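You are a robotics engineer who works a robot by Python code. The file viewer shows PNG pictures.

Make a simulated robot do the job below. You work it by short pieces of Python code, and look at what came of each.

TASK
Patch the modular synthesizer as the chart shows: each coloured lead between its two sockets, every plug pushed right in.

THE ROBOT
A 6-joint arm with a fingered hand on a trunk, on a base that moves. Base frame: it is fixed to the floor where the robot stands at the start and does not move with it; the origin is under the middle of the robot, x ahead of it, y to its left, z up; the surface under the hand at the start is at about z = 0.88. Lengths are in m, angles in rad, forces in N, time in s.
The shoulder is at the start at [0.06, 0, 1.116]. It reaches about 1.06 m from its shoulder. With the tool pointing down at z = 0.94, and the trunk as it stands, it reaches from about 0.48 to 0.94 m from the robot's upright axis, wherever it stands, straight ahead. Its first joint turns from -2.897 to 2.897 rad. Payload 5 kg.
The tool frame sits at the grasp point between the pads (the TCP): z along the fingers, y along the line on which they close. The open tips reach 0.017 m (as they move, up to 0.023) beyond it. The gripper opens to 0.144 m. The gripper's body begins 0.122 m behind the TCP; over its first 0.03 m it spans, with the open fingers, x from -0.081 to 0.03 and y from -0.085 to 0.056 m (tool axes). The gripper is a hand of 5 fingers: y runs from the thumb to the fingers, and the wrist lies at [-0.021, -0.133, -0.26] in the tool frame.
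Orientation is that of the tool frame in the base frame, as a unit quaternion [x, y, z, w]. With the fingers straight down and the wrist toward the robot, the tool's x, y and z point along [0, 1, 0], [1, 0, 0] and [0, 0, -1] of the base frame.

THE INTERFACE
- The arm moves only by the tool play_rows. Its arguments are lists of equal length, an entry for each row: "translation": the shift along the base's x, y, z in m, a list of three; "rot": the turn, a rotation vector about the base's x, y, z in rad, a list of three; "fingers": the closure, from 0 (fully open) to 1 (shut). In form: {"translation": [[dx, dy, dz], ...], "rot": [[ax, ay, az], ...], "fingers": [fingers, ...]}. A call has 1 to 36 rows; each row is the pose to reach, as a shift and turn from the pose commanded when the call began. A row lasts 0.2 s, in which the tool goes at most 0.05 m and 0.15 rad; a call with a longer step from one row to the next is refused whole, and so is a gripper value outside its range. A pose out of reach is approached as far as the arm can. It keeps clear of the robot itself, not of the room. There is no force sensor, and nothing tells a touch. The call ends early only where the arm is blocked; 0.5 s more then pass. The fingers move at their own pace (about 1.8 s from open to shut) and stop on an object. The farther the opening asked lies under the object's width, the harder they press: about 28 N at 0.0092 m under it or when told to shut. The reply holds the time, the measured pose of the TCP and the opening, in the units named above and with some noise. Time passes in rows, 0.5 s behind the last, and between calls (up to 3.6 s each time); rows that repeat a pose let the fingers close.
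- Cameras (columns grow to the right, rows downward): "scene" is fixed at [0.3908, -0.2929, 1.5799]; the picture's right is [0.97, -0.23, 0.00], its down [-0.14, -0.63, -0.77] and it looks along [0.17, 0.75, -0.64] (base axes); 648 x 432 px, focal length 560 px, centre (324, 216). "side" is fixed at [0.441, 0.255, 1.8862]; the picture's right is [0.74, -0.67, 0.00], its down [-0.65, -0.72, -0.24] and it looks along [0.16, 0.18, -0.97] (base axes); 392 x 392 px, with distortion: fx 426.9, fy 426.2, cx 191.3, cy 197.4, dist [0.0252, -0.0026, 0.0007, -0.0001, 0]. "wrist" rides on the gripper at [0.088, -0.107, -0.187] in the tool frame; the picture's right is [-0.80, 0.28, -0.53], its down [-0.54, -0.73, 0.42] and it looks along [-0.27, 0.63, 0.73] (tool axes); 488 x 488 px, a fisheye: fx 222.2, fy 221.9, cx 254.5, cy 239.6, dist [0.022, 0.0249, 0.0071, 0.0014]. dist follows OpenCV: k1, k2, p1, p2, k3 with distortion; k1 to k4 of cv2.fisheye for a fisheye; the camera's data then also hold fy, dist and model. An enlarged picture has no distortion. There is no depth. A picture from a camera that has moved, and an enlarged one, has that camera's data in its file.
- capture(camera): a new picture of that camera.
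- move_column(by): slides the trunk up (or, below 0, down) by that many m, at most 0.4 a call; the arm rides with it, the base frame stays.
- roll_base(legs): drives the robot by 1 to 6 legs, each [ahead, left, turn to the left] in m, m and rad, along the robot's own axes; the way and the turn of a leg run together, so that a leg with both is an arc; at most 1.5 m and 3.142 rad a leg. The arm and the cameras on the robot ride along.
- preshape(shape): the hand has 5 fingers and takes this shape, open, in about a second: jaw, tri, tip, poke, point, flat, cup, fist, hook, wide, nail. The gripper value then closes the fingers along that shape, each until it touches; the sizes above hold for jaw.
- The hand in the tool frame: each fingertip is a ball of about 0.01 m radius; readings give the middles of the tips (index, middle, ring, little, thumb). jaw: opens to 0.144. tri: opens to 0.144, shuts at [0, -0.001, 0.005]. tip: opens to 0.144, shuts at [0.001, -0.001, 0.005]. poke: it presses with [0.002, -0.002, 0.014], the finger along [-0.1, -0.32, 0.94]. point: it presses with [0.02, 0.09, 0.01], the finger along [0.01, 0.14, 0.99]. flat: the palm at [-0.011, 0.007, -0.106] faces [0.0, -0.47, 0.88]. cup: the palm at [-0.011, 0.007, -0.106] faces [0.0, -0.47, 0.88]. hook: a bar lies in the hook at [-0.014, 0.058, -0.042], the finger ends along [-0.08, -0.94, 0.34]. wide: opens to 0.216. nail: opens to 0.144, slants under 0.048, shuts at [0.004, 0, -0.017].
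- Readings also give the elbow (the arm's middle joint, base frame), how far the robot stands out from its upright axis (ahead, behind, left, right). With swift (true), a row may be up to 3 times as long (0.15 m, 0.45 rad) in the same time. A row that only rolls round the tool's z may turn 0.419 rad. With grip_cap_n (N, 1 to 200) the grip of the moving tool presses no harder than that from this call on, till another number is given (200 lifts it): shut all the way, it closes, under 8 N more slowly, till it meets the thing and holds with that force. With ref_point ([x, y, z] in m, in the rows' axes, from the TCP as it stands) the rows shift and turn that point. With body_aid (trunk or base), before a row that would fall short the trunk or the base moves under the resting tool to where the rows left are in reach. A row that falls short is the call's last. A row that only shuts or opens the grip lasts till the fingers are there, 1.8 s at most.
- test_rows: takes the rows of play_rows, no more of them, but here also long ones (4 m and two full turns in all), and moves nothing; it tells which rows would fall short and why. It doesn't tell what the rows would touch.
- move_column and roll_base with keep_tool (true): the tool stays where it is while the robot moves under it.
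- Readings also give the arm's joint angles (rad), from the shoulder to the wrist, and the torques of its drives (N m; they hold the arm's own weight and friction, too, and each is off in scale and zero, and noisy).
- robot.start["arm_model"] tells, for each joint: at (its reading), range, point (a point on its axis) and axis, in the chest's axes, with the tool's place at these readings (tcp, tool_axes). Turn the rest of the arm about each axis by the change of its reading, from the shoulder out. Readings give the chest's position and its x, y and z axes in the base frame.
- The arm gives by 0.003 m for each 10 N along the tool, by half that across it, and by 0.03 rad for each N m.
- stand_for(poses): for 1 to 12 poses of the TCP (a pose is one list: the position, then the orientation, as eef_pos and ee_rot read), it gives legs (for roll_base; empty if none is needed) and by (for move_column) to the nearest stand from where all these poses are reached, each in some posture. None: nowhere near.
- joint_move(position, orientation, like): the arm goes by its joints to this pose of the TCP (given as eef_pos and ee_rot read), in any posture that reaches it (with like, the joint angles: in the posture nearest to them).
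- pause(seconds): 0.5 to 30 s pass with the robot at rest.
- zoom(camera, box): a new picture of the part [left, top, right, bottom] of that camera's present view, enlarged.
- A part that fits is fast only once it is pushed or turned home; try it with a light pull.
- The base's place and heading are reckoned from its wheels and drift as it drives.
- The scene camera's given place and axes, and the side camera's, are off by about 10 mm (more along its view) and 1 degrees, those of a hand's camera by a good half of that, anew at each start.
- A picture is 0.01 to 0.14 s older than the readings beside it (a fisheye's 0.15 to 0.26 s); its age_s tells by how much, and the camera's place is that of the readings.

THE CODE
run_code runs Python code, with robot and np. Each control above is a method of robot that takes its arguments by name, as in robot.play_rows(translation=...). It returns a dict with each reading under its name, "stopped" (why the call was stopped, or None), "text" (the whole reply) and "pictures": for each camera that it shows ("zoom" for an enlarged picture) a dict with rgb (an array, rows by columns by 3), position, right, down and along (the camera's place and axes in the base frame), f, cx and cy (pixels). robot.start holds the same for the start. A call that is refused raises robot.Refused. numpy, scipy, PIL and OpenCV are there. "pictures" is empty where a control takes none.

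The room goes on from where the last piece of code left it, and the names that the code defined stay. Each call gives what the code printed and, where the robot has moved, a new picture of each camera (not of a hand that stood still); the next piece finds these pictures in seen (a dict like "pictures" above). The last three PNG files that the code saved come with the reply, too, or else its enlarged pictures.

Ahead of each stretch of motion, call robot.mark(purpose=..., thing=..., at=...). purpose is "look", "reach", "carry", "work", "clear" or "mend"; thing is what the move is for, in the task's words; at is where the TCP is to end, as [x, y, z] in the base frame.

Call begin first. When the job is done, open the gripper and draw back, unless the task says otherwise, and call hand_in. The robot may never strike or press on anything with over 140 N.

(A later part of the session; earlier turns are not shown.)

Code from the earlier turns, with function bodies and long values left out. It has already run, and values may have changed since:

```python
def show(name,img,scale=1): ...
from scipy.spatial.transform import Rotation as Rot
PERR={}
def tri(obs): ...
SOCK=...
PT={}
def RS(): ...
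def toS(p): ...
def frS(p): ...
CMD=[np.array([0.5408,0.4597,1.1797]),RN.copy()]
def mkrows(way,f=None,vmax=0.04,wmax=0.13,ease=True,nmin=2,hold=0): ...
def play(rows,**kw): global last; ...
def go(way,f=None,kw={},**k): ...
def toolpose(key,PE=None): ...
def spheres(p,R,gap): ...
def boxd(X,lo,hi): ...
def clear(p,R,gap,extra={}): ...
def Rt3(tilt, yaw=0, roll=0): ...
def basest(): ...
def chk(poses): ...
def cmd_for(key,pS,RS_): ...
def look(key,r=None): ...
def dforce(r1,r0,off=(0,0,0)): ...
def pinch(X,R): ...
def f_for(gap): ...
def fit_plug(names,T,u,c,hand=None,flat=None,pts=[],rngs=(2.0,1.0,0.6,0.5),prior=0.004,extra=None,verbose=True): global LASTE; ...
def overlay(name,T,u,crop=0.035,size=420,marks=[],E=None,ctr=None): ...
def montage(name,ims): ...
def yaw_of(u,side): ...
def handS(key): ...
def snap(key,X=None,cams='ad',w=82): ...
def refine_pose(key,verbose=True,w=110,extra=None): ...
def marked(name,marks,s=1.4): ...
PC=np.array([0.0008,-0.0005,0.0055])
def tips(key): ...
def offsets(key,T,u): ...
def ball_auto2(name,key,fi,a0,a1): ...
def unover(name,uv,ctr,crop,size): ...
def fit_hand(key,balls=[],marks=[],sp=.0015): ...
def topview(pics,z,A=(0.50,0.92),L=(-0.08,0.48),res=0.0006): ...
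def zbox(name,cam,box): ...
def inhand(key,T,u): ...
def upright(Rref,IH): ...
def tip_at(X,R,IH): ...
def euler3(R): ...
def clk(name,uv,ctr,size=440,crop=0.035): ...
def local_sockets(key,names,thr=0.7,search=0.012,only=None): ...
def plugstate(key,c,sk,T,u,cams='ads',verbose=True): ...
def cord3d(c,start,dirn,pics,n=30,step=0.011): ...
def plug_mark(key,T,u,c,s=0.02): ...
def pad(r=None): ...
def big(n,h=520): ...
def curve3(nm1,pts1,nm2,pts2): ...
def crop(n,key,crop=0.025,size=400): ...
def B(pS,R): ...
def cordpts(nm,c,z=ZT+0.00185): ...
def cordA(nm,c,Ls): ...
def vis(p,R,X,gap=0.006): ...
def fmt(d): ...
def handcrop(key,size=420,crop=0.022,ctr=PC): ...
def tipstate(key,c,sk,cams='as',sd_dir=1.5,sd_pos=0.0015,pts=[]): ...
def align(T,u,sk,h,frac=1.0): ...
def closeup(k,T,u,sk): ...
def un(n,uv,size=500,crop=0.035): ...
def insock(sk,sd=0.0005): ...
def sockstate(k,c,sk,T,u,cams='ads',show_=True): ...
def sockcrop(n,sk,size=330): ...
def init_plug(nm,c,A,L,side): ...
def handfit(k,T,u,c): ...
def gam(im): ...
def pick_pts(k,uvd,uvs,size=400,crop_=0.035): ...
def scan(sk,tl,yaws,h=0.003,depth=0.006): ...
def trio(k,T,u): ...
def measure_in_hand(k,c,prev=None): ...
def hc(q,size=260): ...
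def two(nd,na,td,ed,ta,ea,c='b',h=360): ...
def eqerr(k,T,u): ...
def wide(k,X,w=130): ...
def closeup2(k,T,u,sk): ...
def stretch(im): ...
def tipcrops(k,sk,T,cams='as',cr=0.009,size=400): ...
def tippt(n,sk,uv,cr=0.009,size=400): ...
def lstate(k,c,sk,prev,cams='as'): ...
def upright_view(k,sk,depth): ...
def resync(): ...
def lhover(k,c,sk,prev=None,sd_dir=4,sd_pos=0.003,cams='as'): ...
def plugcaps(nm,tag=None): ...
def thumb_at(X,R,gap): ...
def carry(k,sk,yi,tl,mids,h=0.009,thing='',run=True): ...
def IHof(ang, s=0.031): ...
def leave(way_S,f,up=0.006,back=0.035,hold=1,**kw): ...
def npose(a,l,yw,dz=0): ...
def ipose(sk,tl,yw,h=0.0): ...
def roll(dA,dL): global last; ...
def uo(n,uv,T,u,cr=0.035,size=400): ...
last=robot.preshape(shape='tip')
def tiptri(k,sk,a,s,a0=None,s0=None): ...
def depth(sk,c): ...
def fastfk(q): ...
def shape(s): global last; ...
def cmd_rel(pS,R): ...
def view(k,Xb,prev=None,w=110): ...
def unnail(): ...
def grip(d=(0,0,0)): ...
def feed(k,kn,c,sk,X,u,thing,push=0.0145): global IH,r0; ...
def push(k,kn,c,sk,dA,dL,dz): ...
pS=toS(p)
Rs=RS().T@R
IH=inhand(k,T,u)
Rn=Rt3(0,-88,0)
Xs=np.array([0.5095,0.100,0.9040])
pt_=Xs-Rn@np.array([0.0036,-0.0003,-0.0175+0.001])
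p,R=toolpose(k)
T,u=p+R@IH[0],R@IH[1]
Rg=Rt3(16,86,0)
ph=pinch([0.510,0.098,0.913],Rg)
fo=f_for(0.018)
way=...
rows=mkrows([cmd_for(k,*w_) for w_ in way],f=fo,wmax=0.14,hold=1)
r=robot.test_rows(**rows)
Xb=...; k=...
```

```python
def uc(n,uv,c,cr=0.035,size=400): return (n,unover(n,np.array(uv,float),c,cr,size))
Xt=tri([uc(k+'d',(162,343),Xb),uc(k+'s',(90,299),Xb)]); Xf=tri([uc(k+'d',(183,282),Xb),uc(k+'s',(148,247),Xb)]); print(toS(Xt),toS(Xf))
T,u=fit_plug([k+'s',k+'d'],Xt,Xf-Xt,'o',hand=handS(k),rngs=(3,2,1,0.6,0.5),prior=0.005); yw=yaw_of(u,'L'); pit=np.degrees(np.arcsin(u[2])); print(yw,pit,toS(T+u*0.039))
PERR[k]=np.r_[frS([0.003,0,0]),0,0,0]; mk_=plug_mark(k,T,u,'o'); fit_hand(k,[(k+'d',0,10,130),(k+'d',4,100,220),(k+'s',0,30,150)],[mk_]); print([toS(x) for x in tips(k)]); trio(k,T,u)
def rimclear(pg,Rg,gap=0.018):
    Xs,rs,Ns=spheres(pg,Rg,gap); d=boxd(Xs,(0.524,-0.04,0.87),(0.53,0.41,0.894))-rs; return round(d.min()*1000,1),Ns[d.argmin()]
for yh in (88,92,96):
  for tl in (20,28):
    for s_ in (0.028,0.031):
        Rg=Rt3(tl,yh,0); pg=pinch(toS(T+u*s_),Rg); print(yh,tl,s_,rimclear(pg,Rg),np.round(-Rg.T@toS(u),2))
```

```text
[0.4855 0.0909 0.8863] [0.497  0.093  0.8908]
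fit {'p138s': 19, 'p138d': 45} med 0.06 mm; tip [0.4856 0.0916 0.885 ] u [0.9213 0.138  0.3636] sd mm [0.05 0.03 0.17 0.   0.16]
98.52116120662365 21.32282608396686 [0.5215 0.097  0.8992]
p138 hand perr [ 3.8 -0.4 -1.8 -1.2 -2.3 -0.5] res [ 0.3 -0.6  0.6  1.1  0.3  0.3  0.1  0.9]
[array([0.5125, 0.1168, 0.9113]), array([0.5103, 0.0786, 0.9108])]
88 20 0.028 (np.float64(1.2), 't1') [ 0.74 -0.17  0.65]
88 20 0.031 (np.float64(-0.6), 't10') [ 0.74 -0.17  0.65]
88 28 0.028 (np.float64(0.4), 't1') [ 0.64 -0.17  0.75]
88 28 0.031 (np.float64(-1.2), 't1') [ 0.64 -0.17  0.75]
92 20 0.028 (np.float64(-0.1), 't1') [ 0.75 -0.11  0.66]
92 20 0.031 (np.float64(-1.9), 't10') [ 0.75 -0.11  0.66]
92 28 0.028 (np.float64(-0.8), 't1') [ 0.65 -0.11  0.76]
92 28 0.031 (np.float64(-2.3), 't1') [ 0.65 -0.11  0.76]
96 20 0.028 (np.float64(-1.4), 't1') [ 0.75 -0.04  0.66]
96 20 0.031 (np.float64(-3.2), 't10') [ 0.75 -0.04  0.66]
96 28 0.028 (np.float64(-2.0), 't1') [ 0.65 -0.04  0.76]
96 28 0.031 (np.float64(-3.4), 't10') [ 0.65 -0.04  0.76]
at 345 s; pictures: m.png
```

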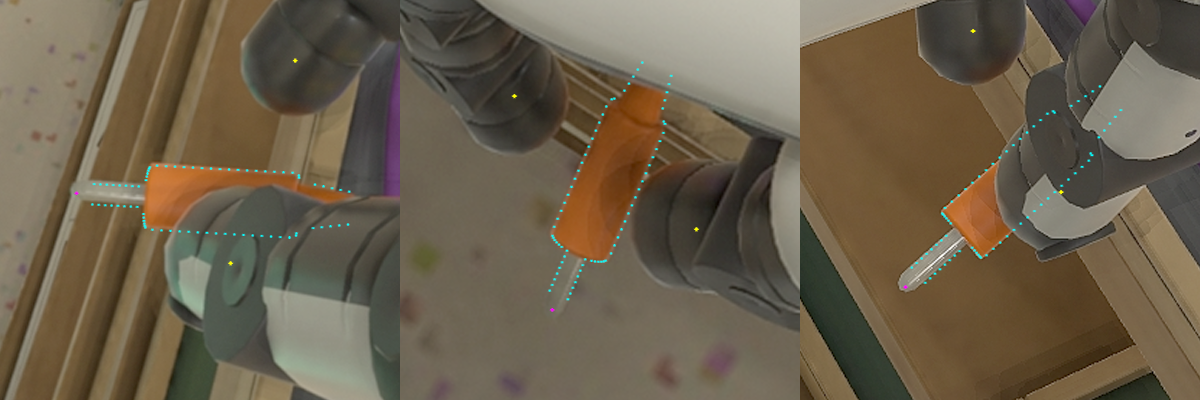

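```python
Rg=Rt3(23,91,9); pg=pinch(toS(T+u*0.0305),Rg); print(rimclear(pg,Rg),np.round(-Rg.T@toS(u),2)); chk([(pg,Rg)]); r0=last
go([cmd_for(k,pg+[-0.003,0,0.010],Rg),cmd_for(k,pg,Rg)],nmin=4,hold=1); print(dforce(last,r0,PC)[0])
view('p139',T+u*0.028,prev=k); k='p139'; mk_=plug_mark(k,T,u,'o'); fit_hand(k,[(k+'d',0,10,130),(k+'d',4,100,220)],[mk_]); v,_,_=eqerr(k,T,u); trio(k,T,u)
```

```text
(np.float64(0.0), 'i1') [ 0.7  -0.06  0.71]
[0.517 0.097 0.901] [-0.3   0.09  1.54 -0.33  2.32 -2.19] err 0.0001 sv 0.101
t 346.1 S [0.5122 0.0976 0.9032] err mm [-3.7 -1.2  2.1] rot err [-0.005 -0.     0.003] open 0.0163 tips [0.0008, 0.0184, 0.0051] [0.0013, -0.02, 0.0048]
[ 0.2901  1.5643 -0.027 ]
p139 hand perr [ 1.4  0.6  0.3  0.5 -1.1 -0. ] res [-0.9 -0.4 -0.2  2.5 -0.5 -0.3]
s 0.0306 outward 3.2 mm, toward index 0.9 mm, skew 3.7
at 346 s; pictures: scene, wrist, side, m.png
```

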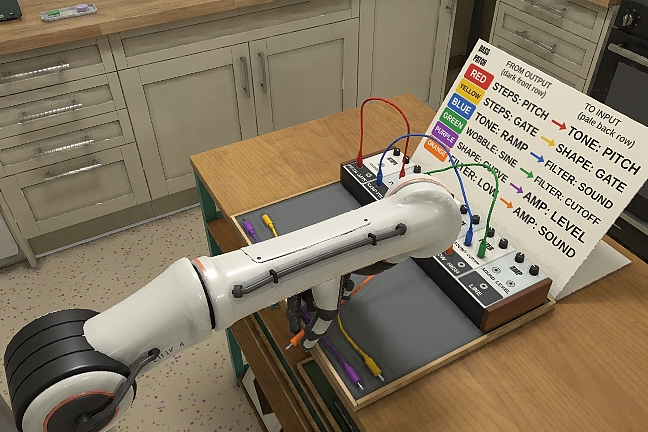

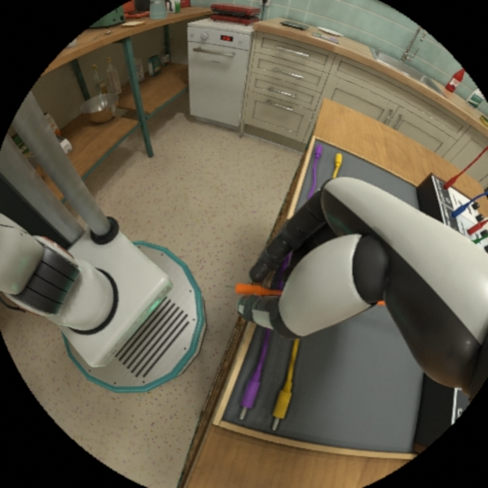

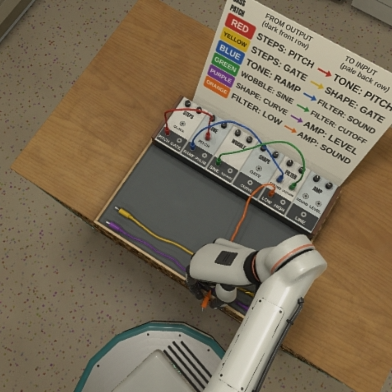

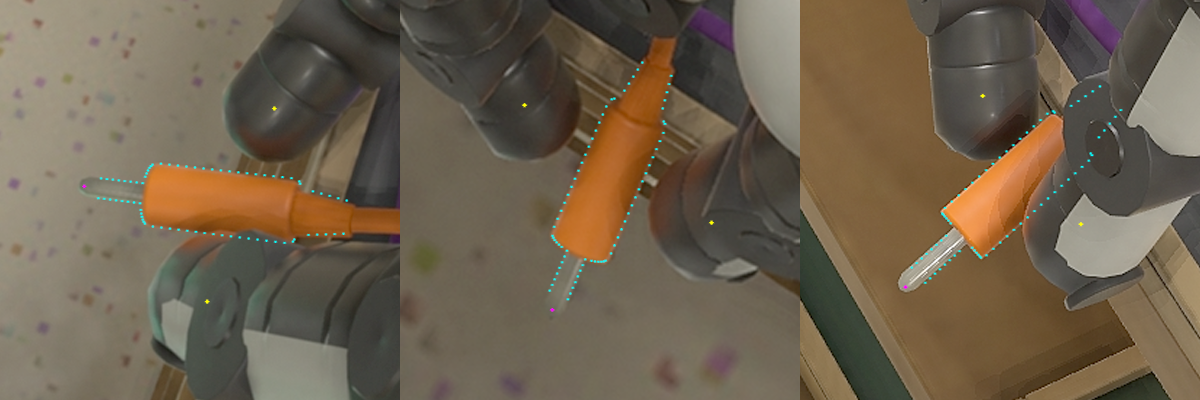

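```python
fit_hand(k,[(k+'d',0,10,130),(k+'d',4,100,220),(k+'s',0,50,170),(k+'s',4,100,200)],[mk_]); v,_,_=eqerr(k,T,u); print(toS(v))
d=toS(v)*1.1+[-0.0007,0,0]
play(dict(translation=[frS(d*0.7).tolist(),frS(d).tolist(),frS(d).tolist(),frS(d).tolist()],rot=[[0,0,0]]*4,fingers=[fo,fo,1.0,1.0]),grip_cap_n=6); print('pad',pad(),dforce(last,r0,PC)[0])
view('p140',T+u*0.028,prev=k); k='p140'
T,u=fit_plug([k+'s',k+'d'],T,u,'o',hand=handS(k),rngs=(3,2,1,0.6,0.5),prior=0.003); mk_=plug_mark(k,T,u,'o'); fit_hand(k,[(k+'d',0,40,130),(k+'s',0,90,170),(k+'s',4,100,170)],[mk_]); eqerr(k,T,u); trio(k,T,u); IH=inhand(k,T,u); print(IH)
```

```text
p139 hand perr [ 1.6  0.7 -1.  -0.  -1.3  0.1] res [-0.7 -0.6 -0.2  2.2 -0.7 -1.9 -2.   0.  -0.6 -1.9]
s 0.0303 outward 2.0 mm, toward index 0.6 mm, skew 3.7
[ 0.0007  0.0003 -0.0019]
t 347.4 S [0.5128 0.098  0.9002] err mm [-3.3 -1.   1.2] rot err [-0.005 -0.     0.003] open 0.009 tips [0.0022, 0.0116, 0.0051] [0.0009, -0.017, 0.0039]
pad 0.0286 [-1.2838  0.7973 -1.3006]
fit {'p140s': 30, 'p140d': 45} med 0.06 mm; tip [0.4856 0.0913 0.8857] u [0.9277 0.1269 0.3511] sd mm [0.04 0.04 0.08 0.13 0.17]
p140 hand perr [ 3.7 -0.9  1.2 -0.3 -2.1 -0.4] res [-0.2  0.7  1.7  1.3  0.5  0.4 -0.1  1.6]
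s 0.0294 outward 0.6 mm, toward index 1.7 mm, skew -0.4
(array([ 0.022 , -0.0026,  0.0266]), array([-0.7149,  0.0541, -0.6971]))
at 348 s; pictures: scene, wrist, side, m.png
```

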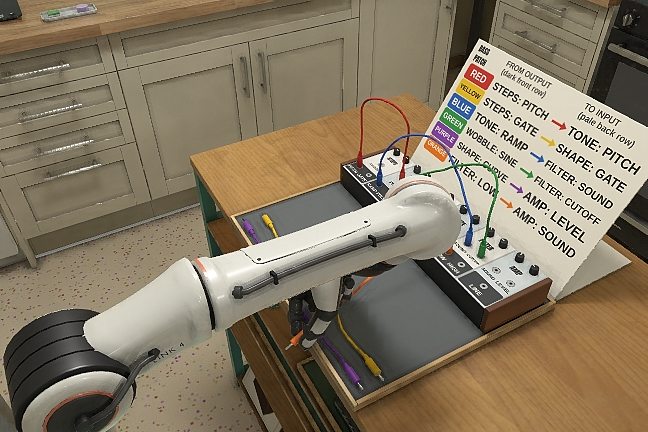

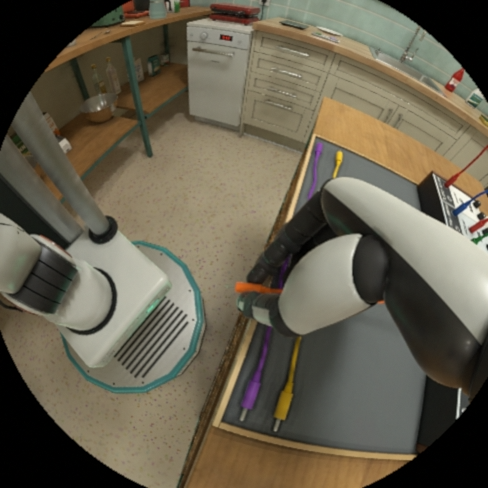

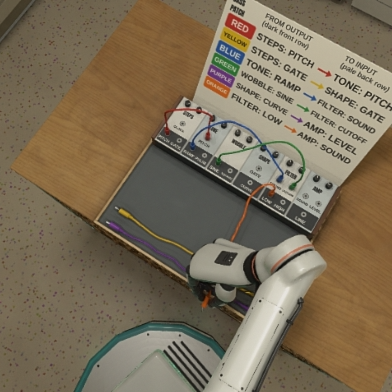

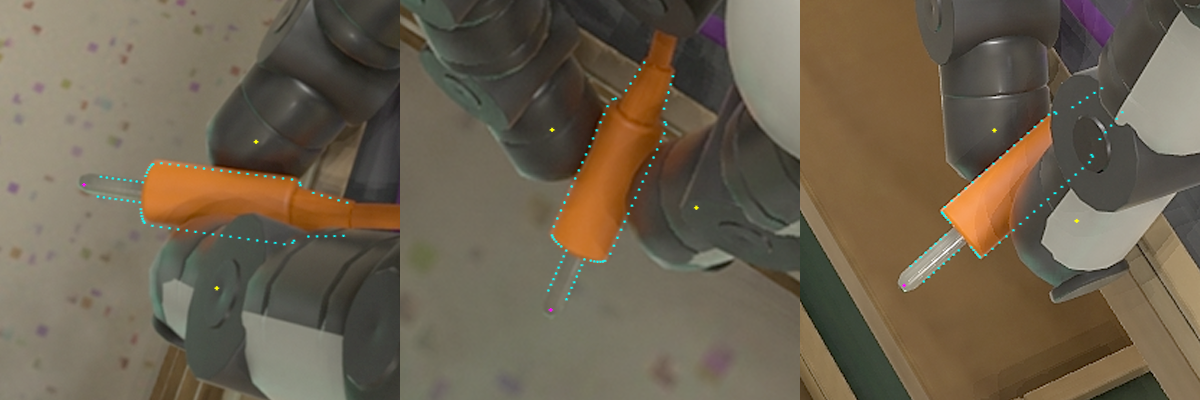

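```python
def carry2(k,sk,yi,tl,mids,thing,h=0.012,high=0.075):
    Ri=upright(Rt3(tl,yi,0),IH); ph=tip_at(toS(PT[sk])+[0,0,h],Ri,IH)
    way=mids+[(ph+[-0.03,-0.004,high],Rt3(tl+3,yi+4,0)),(ph+[-0.002,-0.002,high-0.025],Ri),(ph,Ri)]; chk(way)
    for p_,R_ in way: print(fmt({a:b for a,b in clear(p_,R_,0.006).items() if b[0]<25}))
    w=[cmd_for(k,*w_) for w_ in way]; rows=mkrows(w,hold=1,vmax=0.035); r=robot.test_rows(**rows); print(r['text'][:200].split('\n')[0])
    if r['text'].startswith('every row'):
        robot.mark(purpose='carry',thing=thing,at=[float(x) for x in w[-1][0]]); play(rows); print('pad',pad()); return True
sk='ASOUND'; p,R=toolpose(k); pS=toS(p); Rs=RS().T@R
if carry2(k,sk,18,-46,[(pS+[0.006,0,0.03],Rs),(np.array([0.65,0.06,1.025]),Rt3(-15,60,2))],'orange lead, second plug to AMP SOUND'):
    k='p141'; T,u=lhover(k,'o',sk,prev='p122',cams='ads',sd_dir=6,sd_pos=0.004)
```

```text
[0.522 0.097 0.931] [-0.3   0.11  1.44 -0.41  2.44 -2.24] err 0.0 sv 0.088
[0.65  0.06  1.025] [-0.23 -0.1   1.4  -0.04  1.6  -1.65] err 0.0 sv 0.092
[0.798 0.027 1.063] [-0.56  0.14  1.19 -0.93  1.24 -0.61] err 0.0 sv 0.084
[0.826 0.029 1.038] [-0.59  0.19  1.23 -1.07  1.17 -0.4 ] err 0.0001 sv 0.084
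[0.828 0.031 0.988] [-0.59  0.17  1.38 -1.1   1.06 -0.25] err 0.0 sv 0.086




CUTOFF:19.0(i1)
every row is in reach
t 351.8 S [0.8251 0.0329 0.9862] err mm [-2.6 -0.3  0.4] rot err [-0.001  0.001  0.001] open 0.0047 tips [0.001, 0.0131, 0.0069] [0.0003, -0.015, 0.0033]
pad 0.0281
HIGH 0.83; ASOUND 0.82; LEVEL 0.84; LINE 0.92; p141 hand perr [ 3.2  2.2 -1.1  3.2 -9.4 -1.2] res []
fit {'p141a': 36, 'p141d': 12, 'p141s': 21} med 0.08 mm; tip [0.8253 0.0316 0.9522] u [0.0912 0.0105 0.9958] sd mm [0.07 0.04 0.07 0.15 0.07]
tip-socket mm [-2.86  4.22 10.88] predicted [0.27 3.67 9.9 ] lean deg [5.2 0.6]
s 0.0288 outward -1.4 mm, toward index -0.1 mm, skew 2.7
at 352 s; pictures: scene, wrist, side, m.png, m2.png
```

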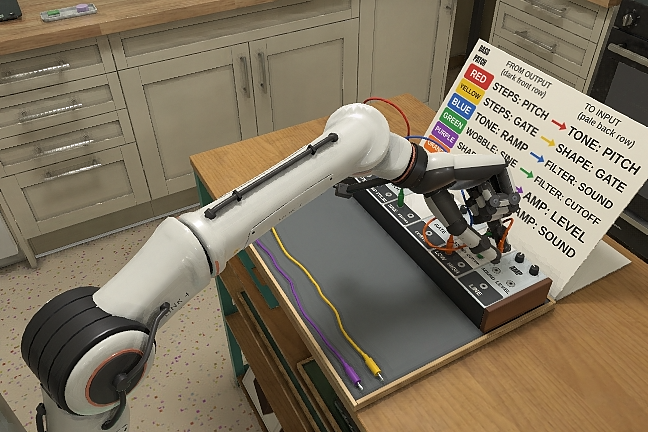

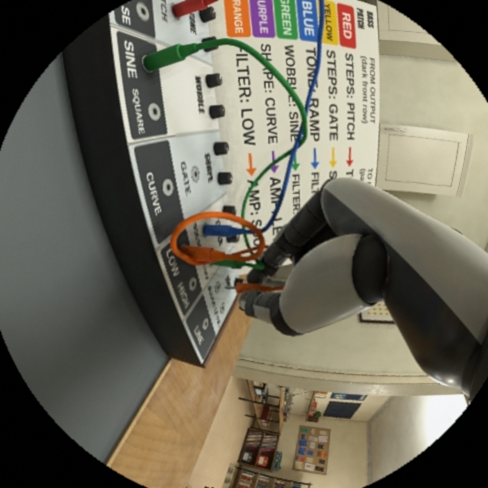

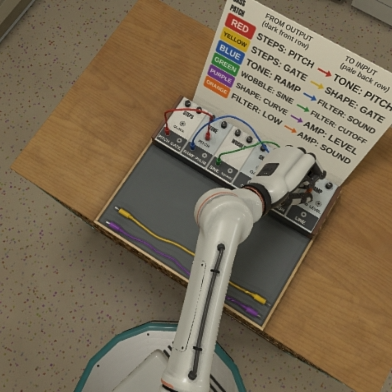

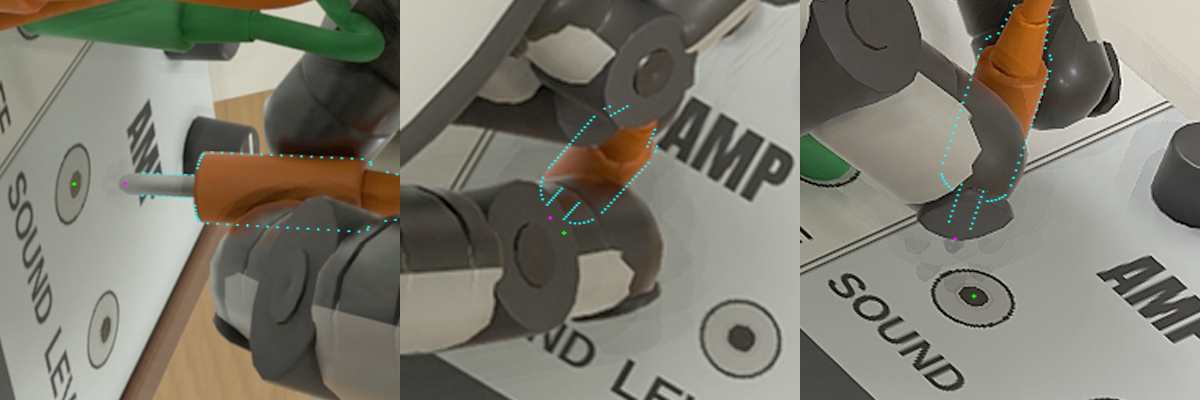

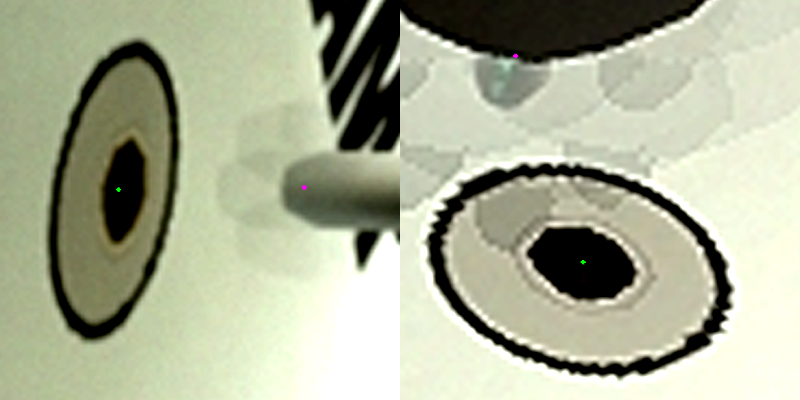

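```python
X=tiptri(k,sk,(287,192),(106,98),a0=(124,191)); T=X+u*0.0013; IH=inhand(k,T,u)
w=align(T,u,sk,0.003); print(fmt({a:b for a,b in clear(toS(w[0])-[0,0,0.016],RS().T@w[1],0.006).items() if b[0]<25}))
go([w],nmin=3,hold=1)
k0=k; k='p142'; T,u=lhover(k,'o',sk,prev=k0,cams='ads')
```

```text
tip [-3.2   3.75  9.41] reproj [-2.3  1.4] [ 0.8 -1.7]
synth:3.5(t10) knob:17.5(i1) FSOUND:17.1(i3) CUTOFF:8.3(i2)
t 353.0 S [0.8243 0.0279 0.9788] err mm [-3.3 -1.2  0.6] rot err [-0.006  0.008  0.006] open 0.0037 tips [0.0012, 0.0118, 0.0064] [0.0003, -0.015, 0.0033]
HIGH 0.92; ASOUND 0.76; LEVEL 0.75; LINE 0.87; p142 hand perr [ 1.9  0.5 -3.1  1.9 -7.7  1.4] res []
fit {'p142a': 36, 'p142d': 0, 'p142s': 26} med 0.06 mm; tip [0.8282 0.0272 0.9435] u [0.0104 0.0026 0.9999] sd mm [0.06 0.04 0.06 0.1  0.07]
tip-socket mm [ 0.1  -0.17  2.22] predicted [-0.4  -0.18  2.28] lean deg [0.6 0.2]
s 0.0291 outward -0.6 mm, toward index 0.9 mm, skew 3.1
at 353 s; pictures: scene, wrist, side, m.png, m2.png
```

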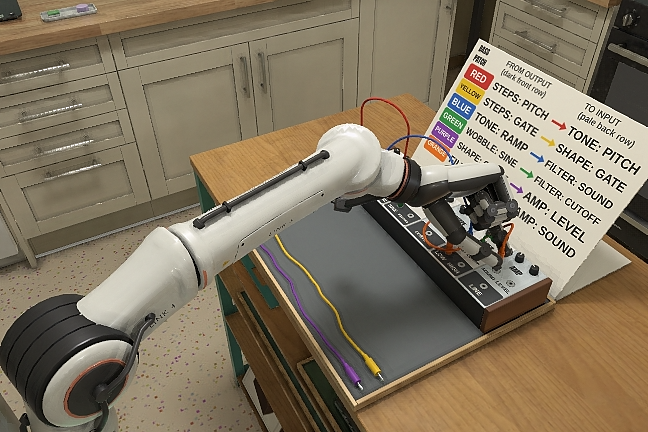

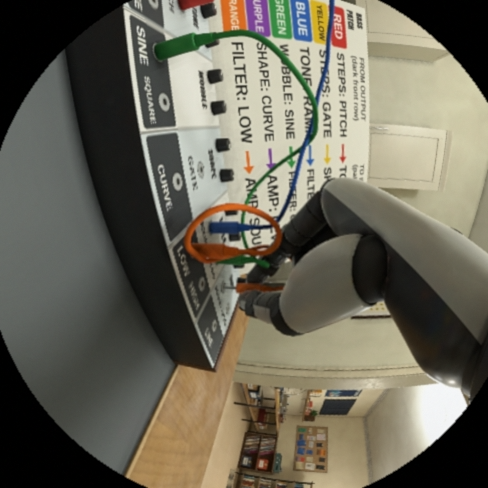

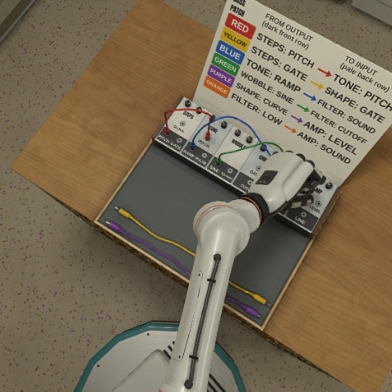

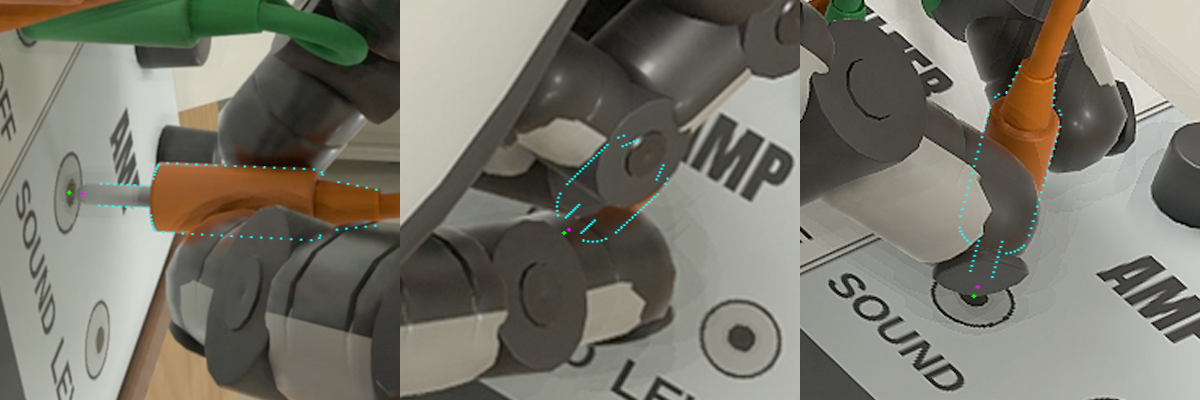

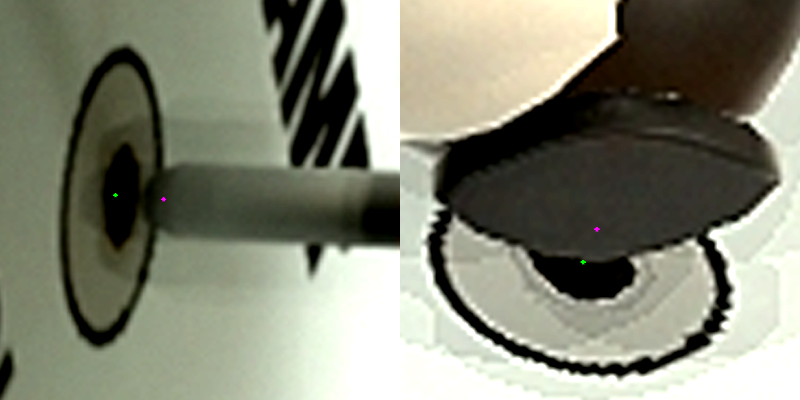

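```python
X=PT[sk]+frS([-0.0001,-0.0004,0.001])
k,T,u=feed(k,'p143','o',sk,X,u,'orange lead, second plug into AMP SOUND',push=0.0155)
```

```text
t 354.5 S [0.8246 0.0296 0.9718] err mm [-3.2  0.1  2.1] rot err [-0.006  0.001  0.005] open 0.0026 tips [0.0017, 0.0123, 0.0059] [-0.0011, -0.0154, 0.0047]
[1.3524 0.5031 2.8391]
HIGH 0.9; LEVEL 0.78; LINE 0.69; LINE 0.9; p143 hand perr [ 1.8  2.  -1.3  1.3 -4.6 -0.5] res []
fit {'p143a': 35, 'p143d': 0, 'p143s': 26} med 0.07 mm; tip [0.828  0.0273 0.9379] u [0.0227 0.0057 0.9997] sd mm [0.07 0.04 0.06 0.1  0.07]
tip-socket [-0.1 -0.1 -3.4] lean [1.3 0.3]
s 0.0282 outward -0.4 mm, toward index 0.9 mm, skew 3.6
t 356.0 S [0.8247 0.0294 0.9649] err mm [-2.5  0.  10.7] rot err [-0.004 -0.008  0.006] open 0.0009 tips [0.0077, 0.0102, 0.0071] [-0.0062, -0.011, 0.0026]
[ 7.8789  1.6058 13.2588]
HIGH 0.89; LEVEL 0.74; LINE 0.7; LINE 0.9; p143b hand perr [ 0.5  1.6 -1.9  1.3 -4.2 -0.4] res []
fit {'p143ba': 8, 'p143bd': 0, 'p143bs': 0} med 0.06 mm; tip [0.8259 0.0206 0.9127] u [0.0668 0.2145 0.9744] sd mm [0.53 0.42 0.3  0.71 0.43]
tip-socket [ -2.2  -6.8 -28.6] lean [ 3.8 12.3]
s 0.0472 outward -1.4 mm, toward index 1.5 mm, skew -12.0
at 356 s; pictures: scene, wrist, side, m.png, m2.png
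```

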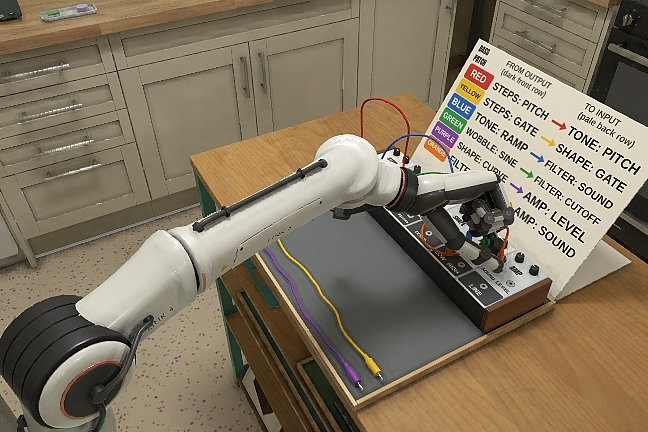

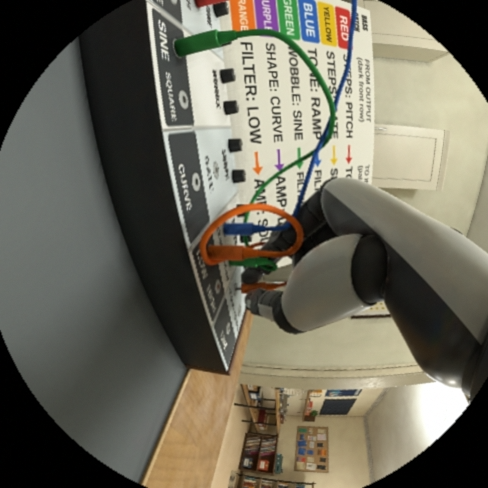

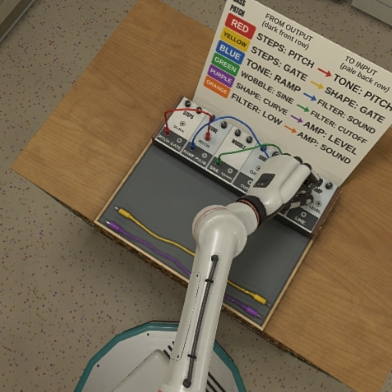

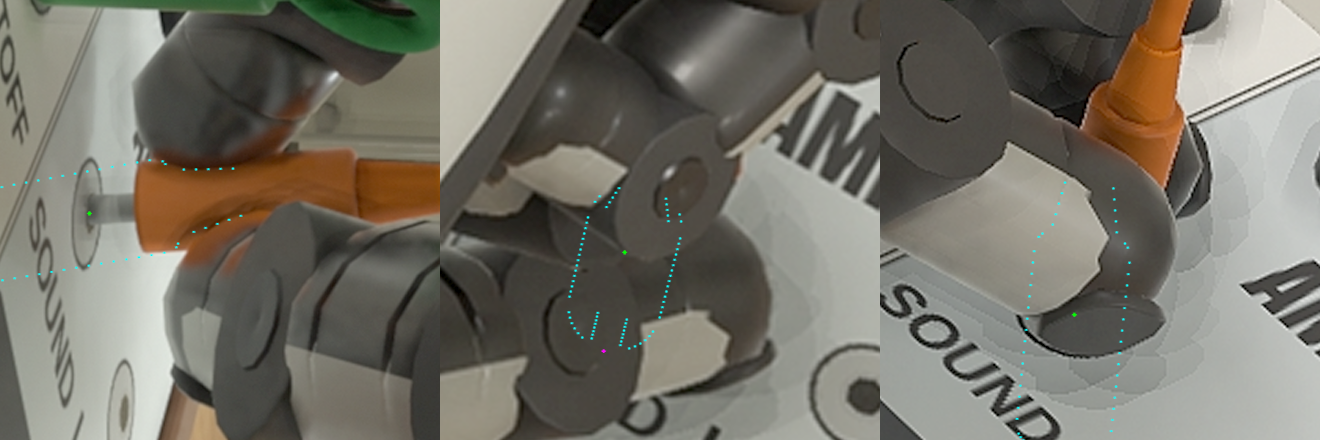

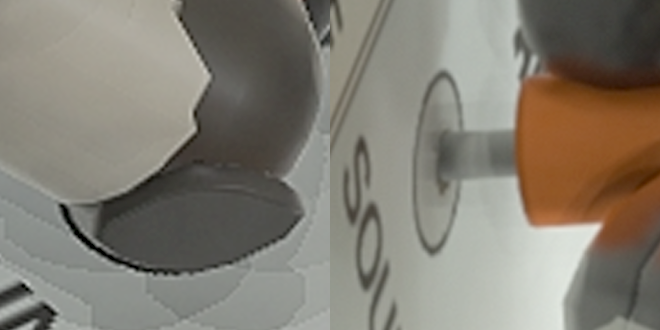

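```python
def refit(k,c,sk,d,lean=(0,0)):
    u0=frS([np.radians(lean[0]),np.radians(lean[1]),1]); u0/=np.linalg.norm(u0)
    T,u=fit_plug([k+'a',k+'s',k+'d'],PT[sk]-u0*d,u0,c,hand=handS(k),rngs=(2,1.0,0.6,0.5),prior=0.003,extra=insock(sk,0.0003))
    print('tip-socket',np.round(toS(T-PT[sk])*1000,1),'lean',np.round(np.degrees(toS(u)[:2]),1)); eqerr(k,T,u); closeup2(k,T,u,sk); return T,u
T,u=refit(k,'o',sk,0.0065,(5,0)); print([np.round(toS(x-PT[sk])*1000,1) for x in tips(k)])
```

```text
fit {'p143ba': 27, 'p143bs': 24, 'p143bd': 0} med 0.1 mm; tip [0.8258 0.0252 0.9352] u [0.1486 0.095  0.9843] sd mm [0.1  0.07 0.08 0.14 0.09]
tip-socket [-2.4 -2.1 -6.2] lean [8.5 5.4]
s 0.0245 outward 1.4 mm, toward index -0.0 mm, skew -12.2
[array([10.4,  8. , 13.1]), array([-9.4, -5.3, 22.8])]
at 356 s; pictures: m.png
```

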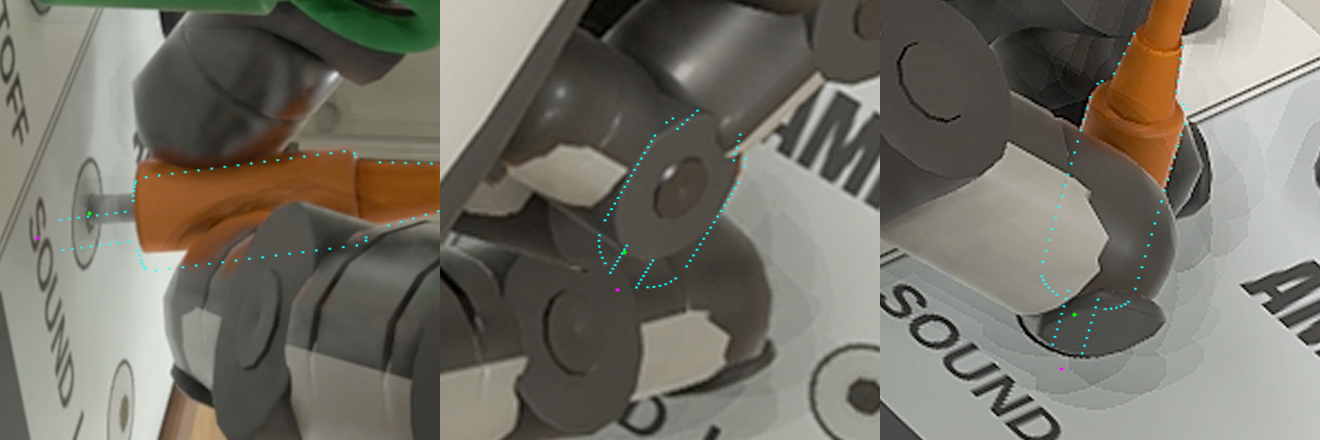

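```python
p,R=toolpose(k); Rs=RS().T@R; print(euler3(Rs),np.round(toS(p+R@PC-PT[sk])*1000,1))
Rg=Rt3(-45,18,-2.5); k_=k
# offsets of the unloaded hand were measured at p143
pg=pinch(toS(PT[sk])+[0,0,0.0285],Rg); w=cmd_for('p142',pg,Rg); print(fmt({a:b for a,b in clear(pg-[0,0,0.009],Rg,0.014).items() if b[0]<25}))
d=w[0]-CMD[0]; rv=Rot.from_matrix(w[1]@CMD[1].T).as_rotvec(); print(toS(d),rv); fo=f_for(0.014)
robot.mark(purpose='mend',thing='orange lead, regrip the second plug in AMP SOUND',at=[float(x) for x in w[0]])
fr=[0.0,0.0,0.5,0.9,1,1,1]; tr=[np.array([0,0,0.005]),np.array([0,0,0.0095])]+[np.array([0,0,0.0095])*(1-a)+d*a for a in fr[2:]]
play(dict(translation=[x.tolist() for x in tr],rot=[(rv*a).tolist() for a in fr],fingers=[1.0,fo,fo,fo,fo,1.0,1.0]),grip_cap_n=14); r0=last
k='p144'; PERR[k]=PERR['p142'].copy(); view(k,PT[sk]+[0,0,0.012],w=82); local_sockets(k,[k+'a',wide(k,PT[sk]+frS([-0.015,0,0]))],only=[n for n in SOCK if n!=sk]); T,u=refit(k,'o',sk,0.0062)
```

```text
[-47.   18.8  -8.9] [ 0.2  1.7 18.1]
synth:7.8(t10) knob:16.3(i1) FSOUND:20.4(i3) CUTOFF:12.5(i2)
[ 0.0004 -0.0001  0.021 ] [-0.0299  0.1037 -0.0074]
t 358.6 S [0.8249 0.0294 0.9742] err mm [-2.7  0.2 -1. ] rot err [-0.003  0.005  0.005] open 0.0011 tips [0.002, 0.0118, 0.0077] [0.0001, -0.0126, 0.0044]
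HIGH 0.93; LEVEL 0.82; LINE 0.76; p144 hand perr [ 4.5  2.8 -3.3 -1.9 -9.2 -1.4] res []
fit {'p144a': 33, 'p144s': 20, 'p144d': 12} med 0.14 mm; tip [0.8286 0.0281 0.9351] u [ 0.0324 -0.0731  0.9968] sd mm [0.09 0.06 0.08 0.14 0.13]
tip-socket [ 0.5  0.7 -6.2] lean [ 1.9 -4.2]
s 0.0328 outward 0.2 mm, toward index -0.7 mm, skew -5.4
at 359 s; pictures: scene, wrist, side, m.png
```

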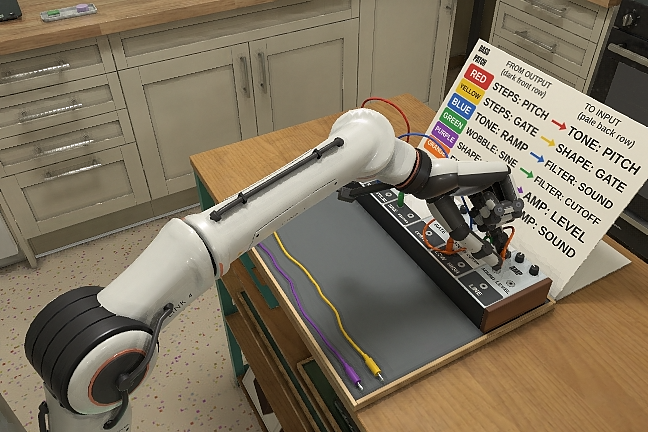

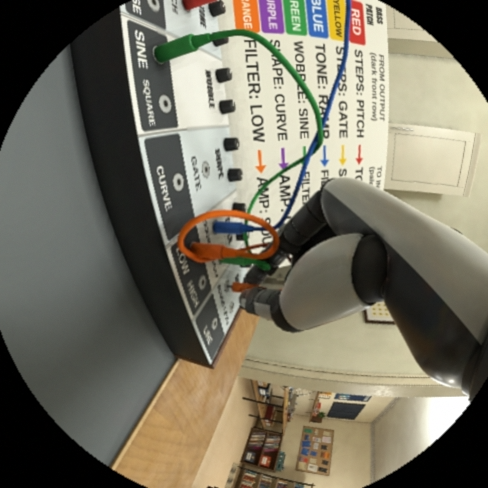

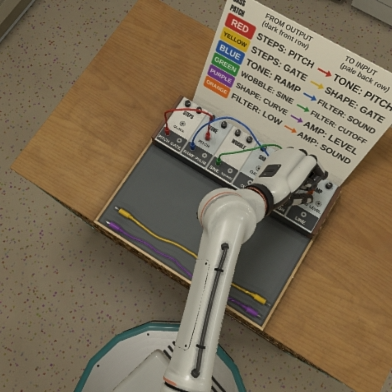

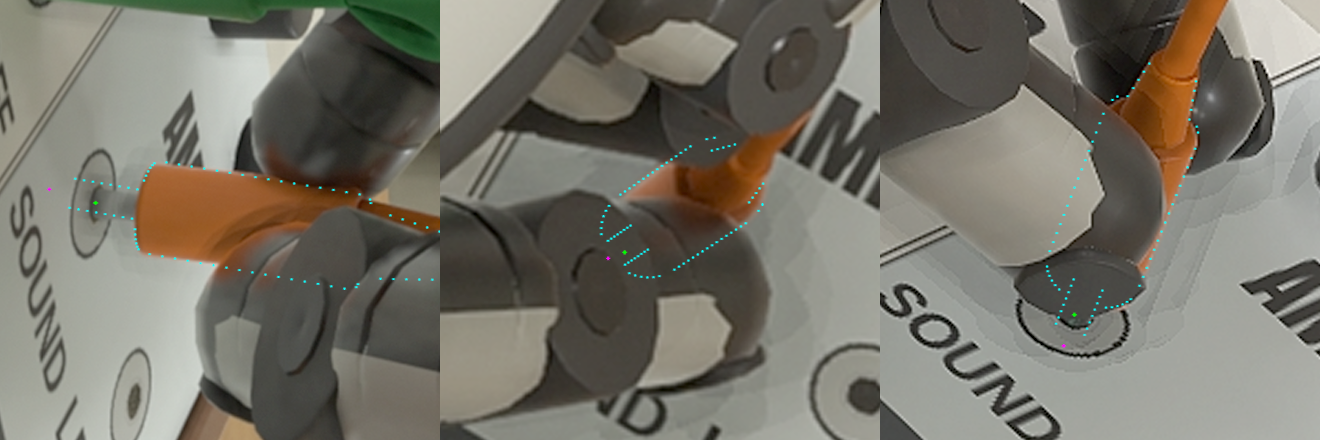

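```python
print([np.round(toS(x-PT[sk])*1000,1) for x in tips(k)])
montage('m',[gam(overlay(k+q,None,None,ctr=PT[sk]+[0,0,0.022],crop=0.028,size=440,marks=[(PT[sk],(0,255,0))]+[(x,(255,255,0)) for x in tips(k)]+[(T+u*s_,(255,0,255)) for s_ in (0.013,0.039,0.049)])) for q in 'ads'])
```

```text
[array([14. ,  1.9, 25.1]), array([-9.7, -4.7, 27.7])]
at 359 s; pictures: m.png
```

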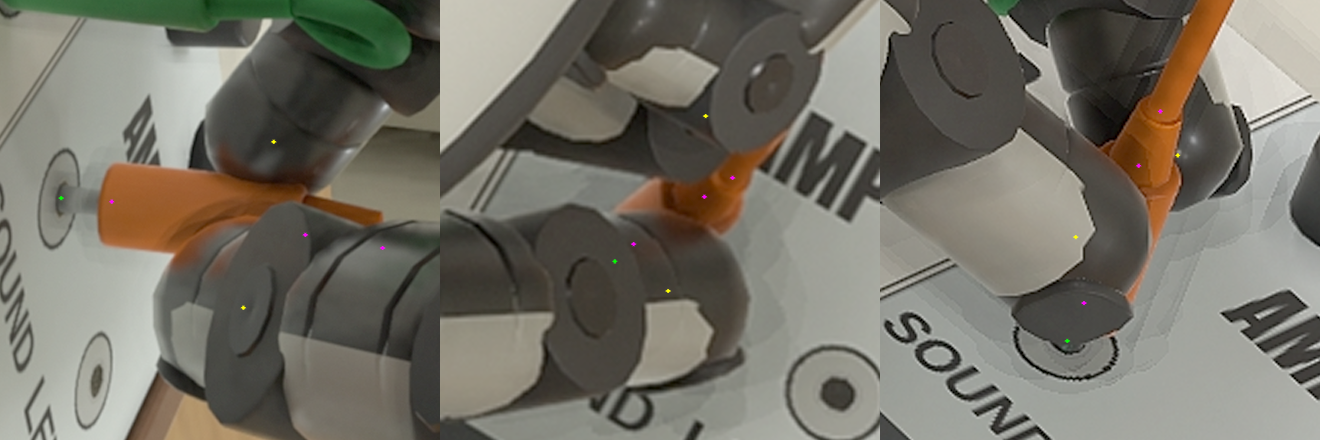

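```python
robot.mark(purpose='work',thing='orange lead, push second plug home in AMP SOUND',at=[float(x) for x in CMD[0]+frS([-0.002,0.002,-0.013])])
go([(CMD[0]+frS([-0.0012,0.0018,-0.002]),CMD[1]),(CMD[0]+frS([-0.0022,0.0016,-0.0125]),CMD[1])],nmin=6,kw=dict(grip_cap_n=15)); print(dforce(last,r0,PC)[0])
def sview(k,prev,c,sk,d,lean=(0,0)):
    PERR[k]=PERR[prev].copy(); view(k,PT[sk]+[0,0,0.012],w=82); local_sockets(k,[k+'a',wide(k,PT[sk]+frS([-0.015,0,0]))],only=[n for n in SOCK if n!=sk]); T,u=refit(k,c,sk,d,lean); show('m2',np.hstack([gam(sockcrop(k+'s',sk)),gam(sockcrop(k+'a',sk))])); return T,u
k='p145'; T,u=sview(k,'p143','o',sk,0.010)
```

```text
t 360.3 S [0.824  0.0307 0.968 ] err mm [-1.5 -0.1  5.3] rot err [-0.007 -0.004  0.007] open 0.0015 tips [0.0017, 0.0122, 0.0062] [-0.0018, -0.013, 0.0049]
[3.6663 1.4269 6.7953]
HIGH 0.9; LEVEL 0.82; LINE 0.83; p145 hand perr [ 1.1  2.8 -0.6 -0.2 -6.6 -1.4] res []
fit {'p145a': 28, 'p145s': 25, 'p145d': 15} med 0.13 mm; tip [0.8292 0.0284 0.9323] u [-0.049  -0.0739  0.9961] sd mm [0.05 0.05 0.09 0.06 0.1 ]
tip-socket [ 1.1  1.1 -9. ] lean [-2.8 -4.2]
s 0.0315 outward 2.2 mm, toward index -0.6 mm, skew -9.0
at 360 s; pictures: scene, wrist, side, m.png, m2.png
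```

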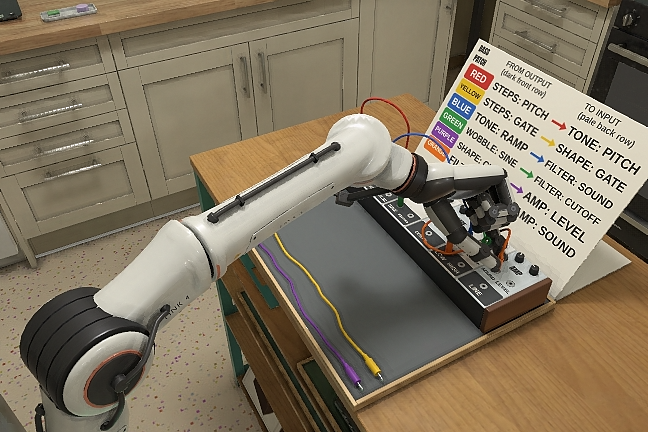

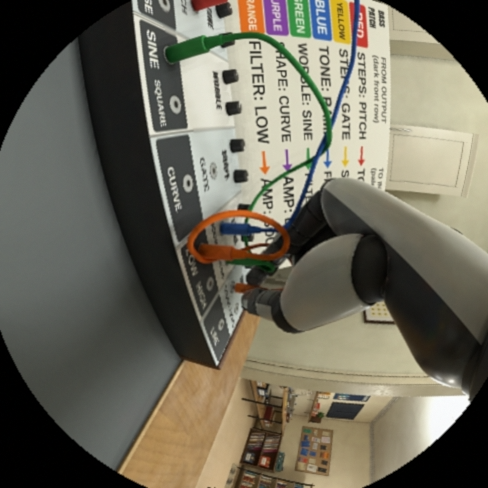

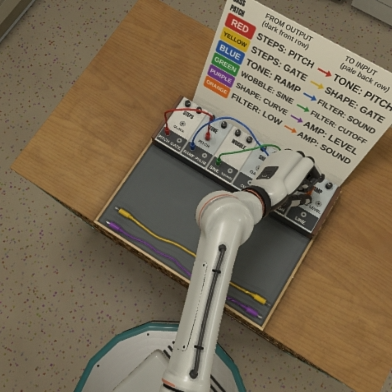

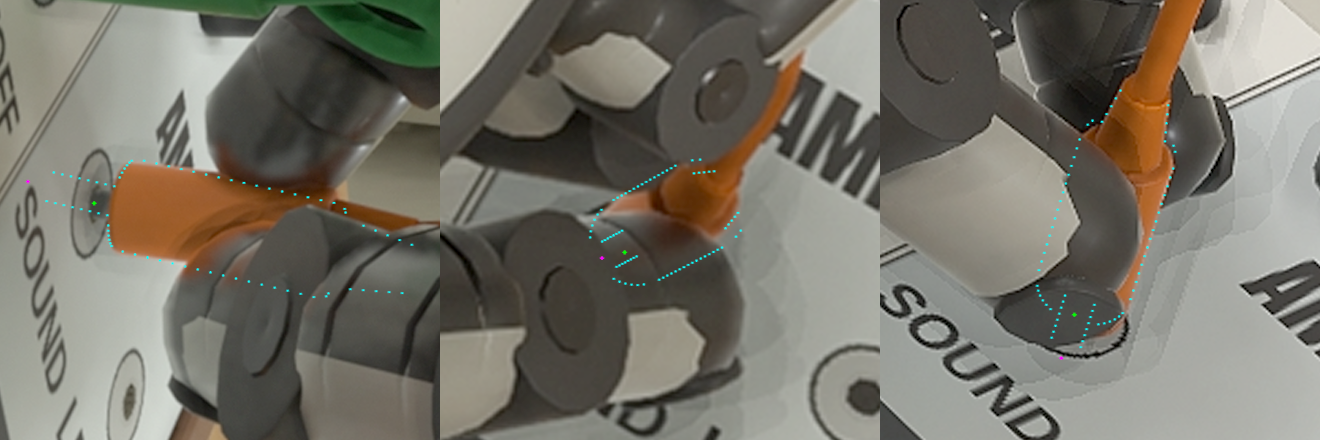

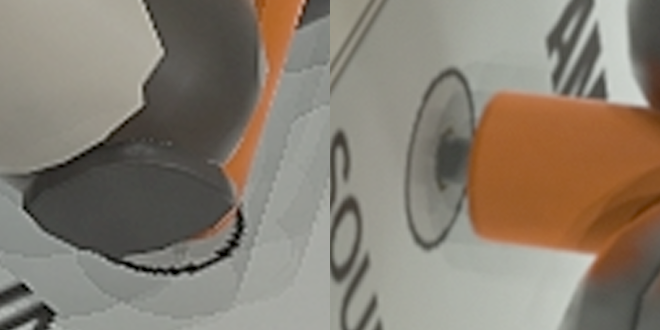

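```python
go([(CMD[0]+frS([0.0008,0.0013,-0.0015]),CMD[1]),(CMD[0]+frS([0.0008,0.0015,-0.0075]),CMD[1])],nmin=4); print(dforce(last,r0,PC)[0])
k='p146'; T,u=sview(k,'p145','o',sk,0.012)
```

```text
t 361.4 S [0.8223 0.0335 0.9634] err mm [-3.9  1.1  8.2] rot err [-0.006 -0.009  0.006] open 0.0016 tips [0.0017, 0.0122, 0.0062] [-0.0038, -0.0137, 0.0047]
[ 3.2776  1.6327 12.4124]
HIGH 0.92; LEVEL 0.65; LINE 0.84; LEVEL 0.67; p146 hand perr [ 1.   2.1 -0.9  2.5  0.6  0.8] res []
fit {'p146a': 24, 'p146s': 21, 'p146d': 13} med 0.11 mm; tip [0.8293 0.0289 0.9288] u [-0.0365 -0.0758  0.9965] sd mm [0.09 0.06 0.07 0.2  0.08]
tip-socket [  1.1   1.5 -12.5] lean [-2.1 -4.3]
s 0.0308 outward 3.7 mm, toward index -0.5 mm, skew -11.6
at 361 s; pictures: scene, wrist, side, m.png, m2.png
```

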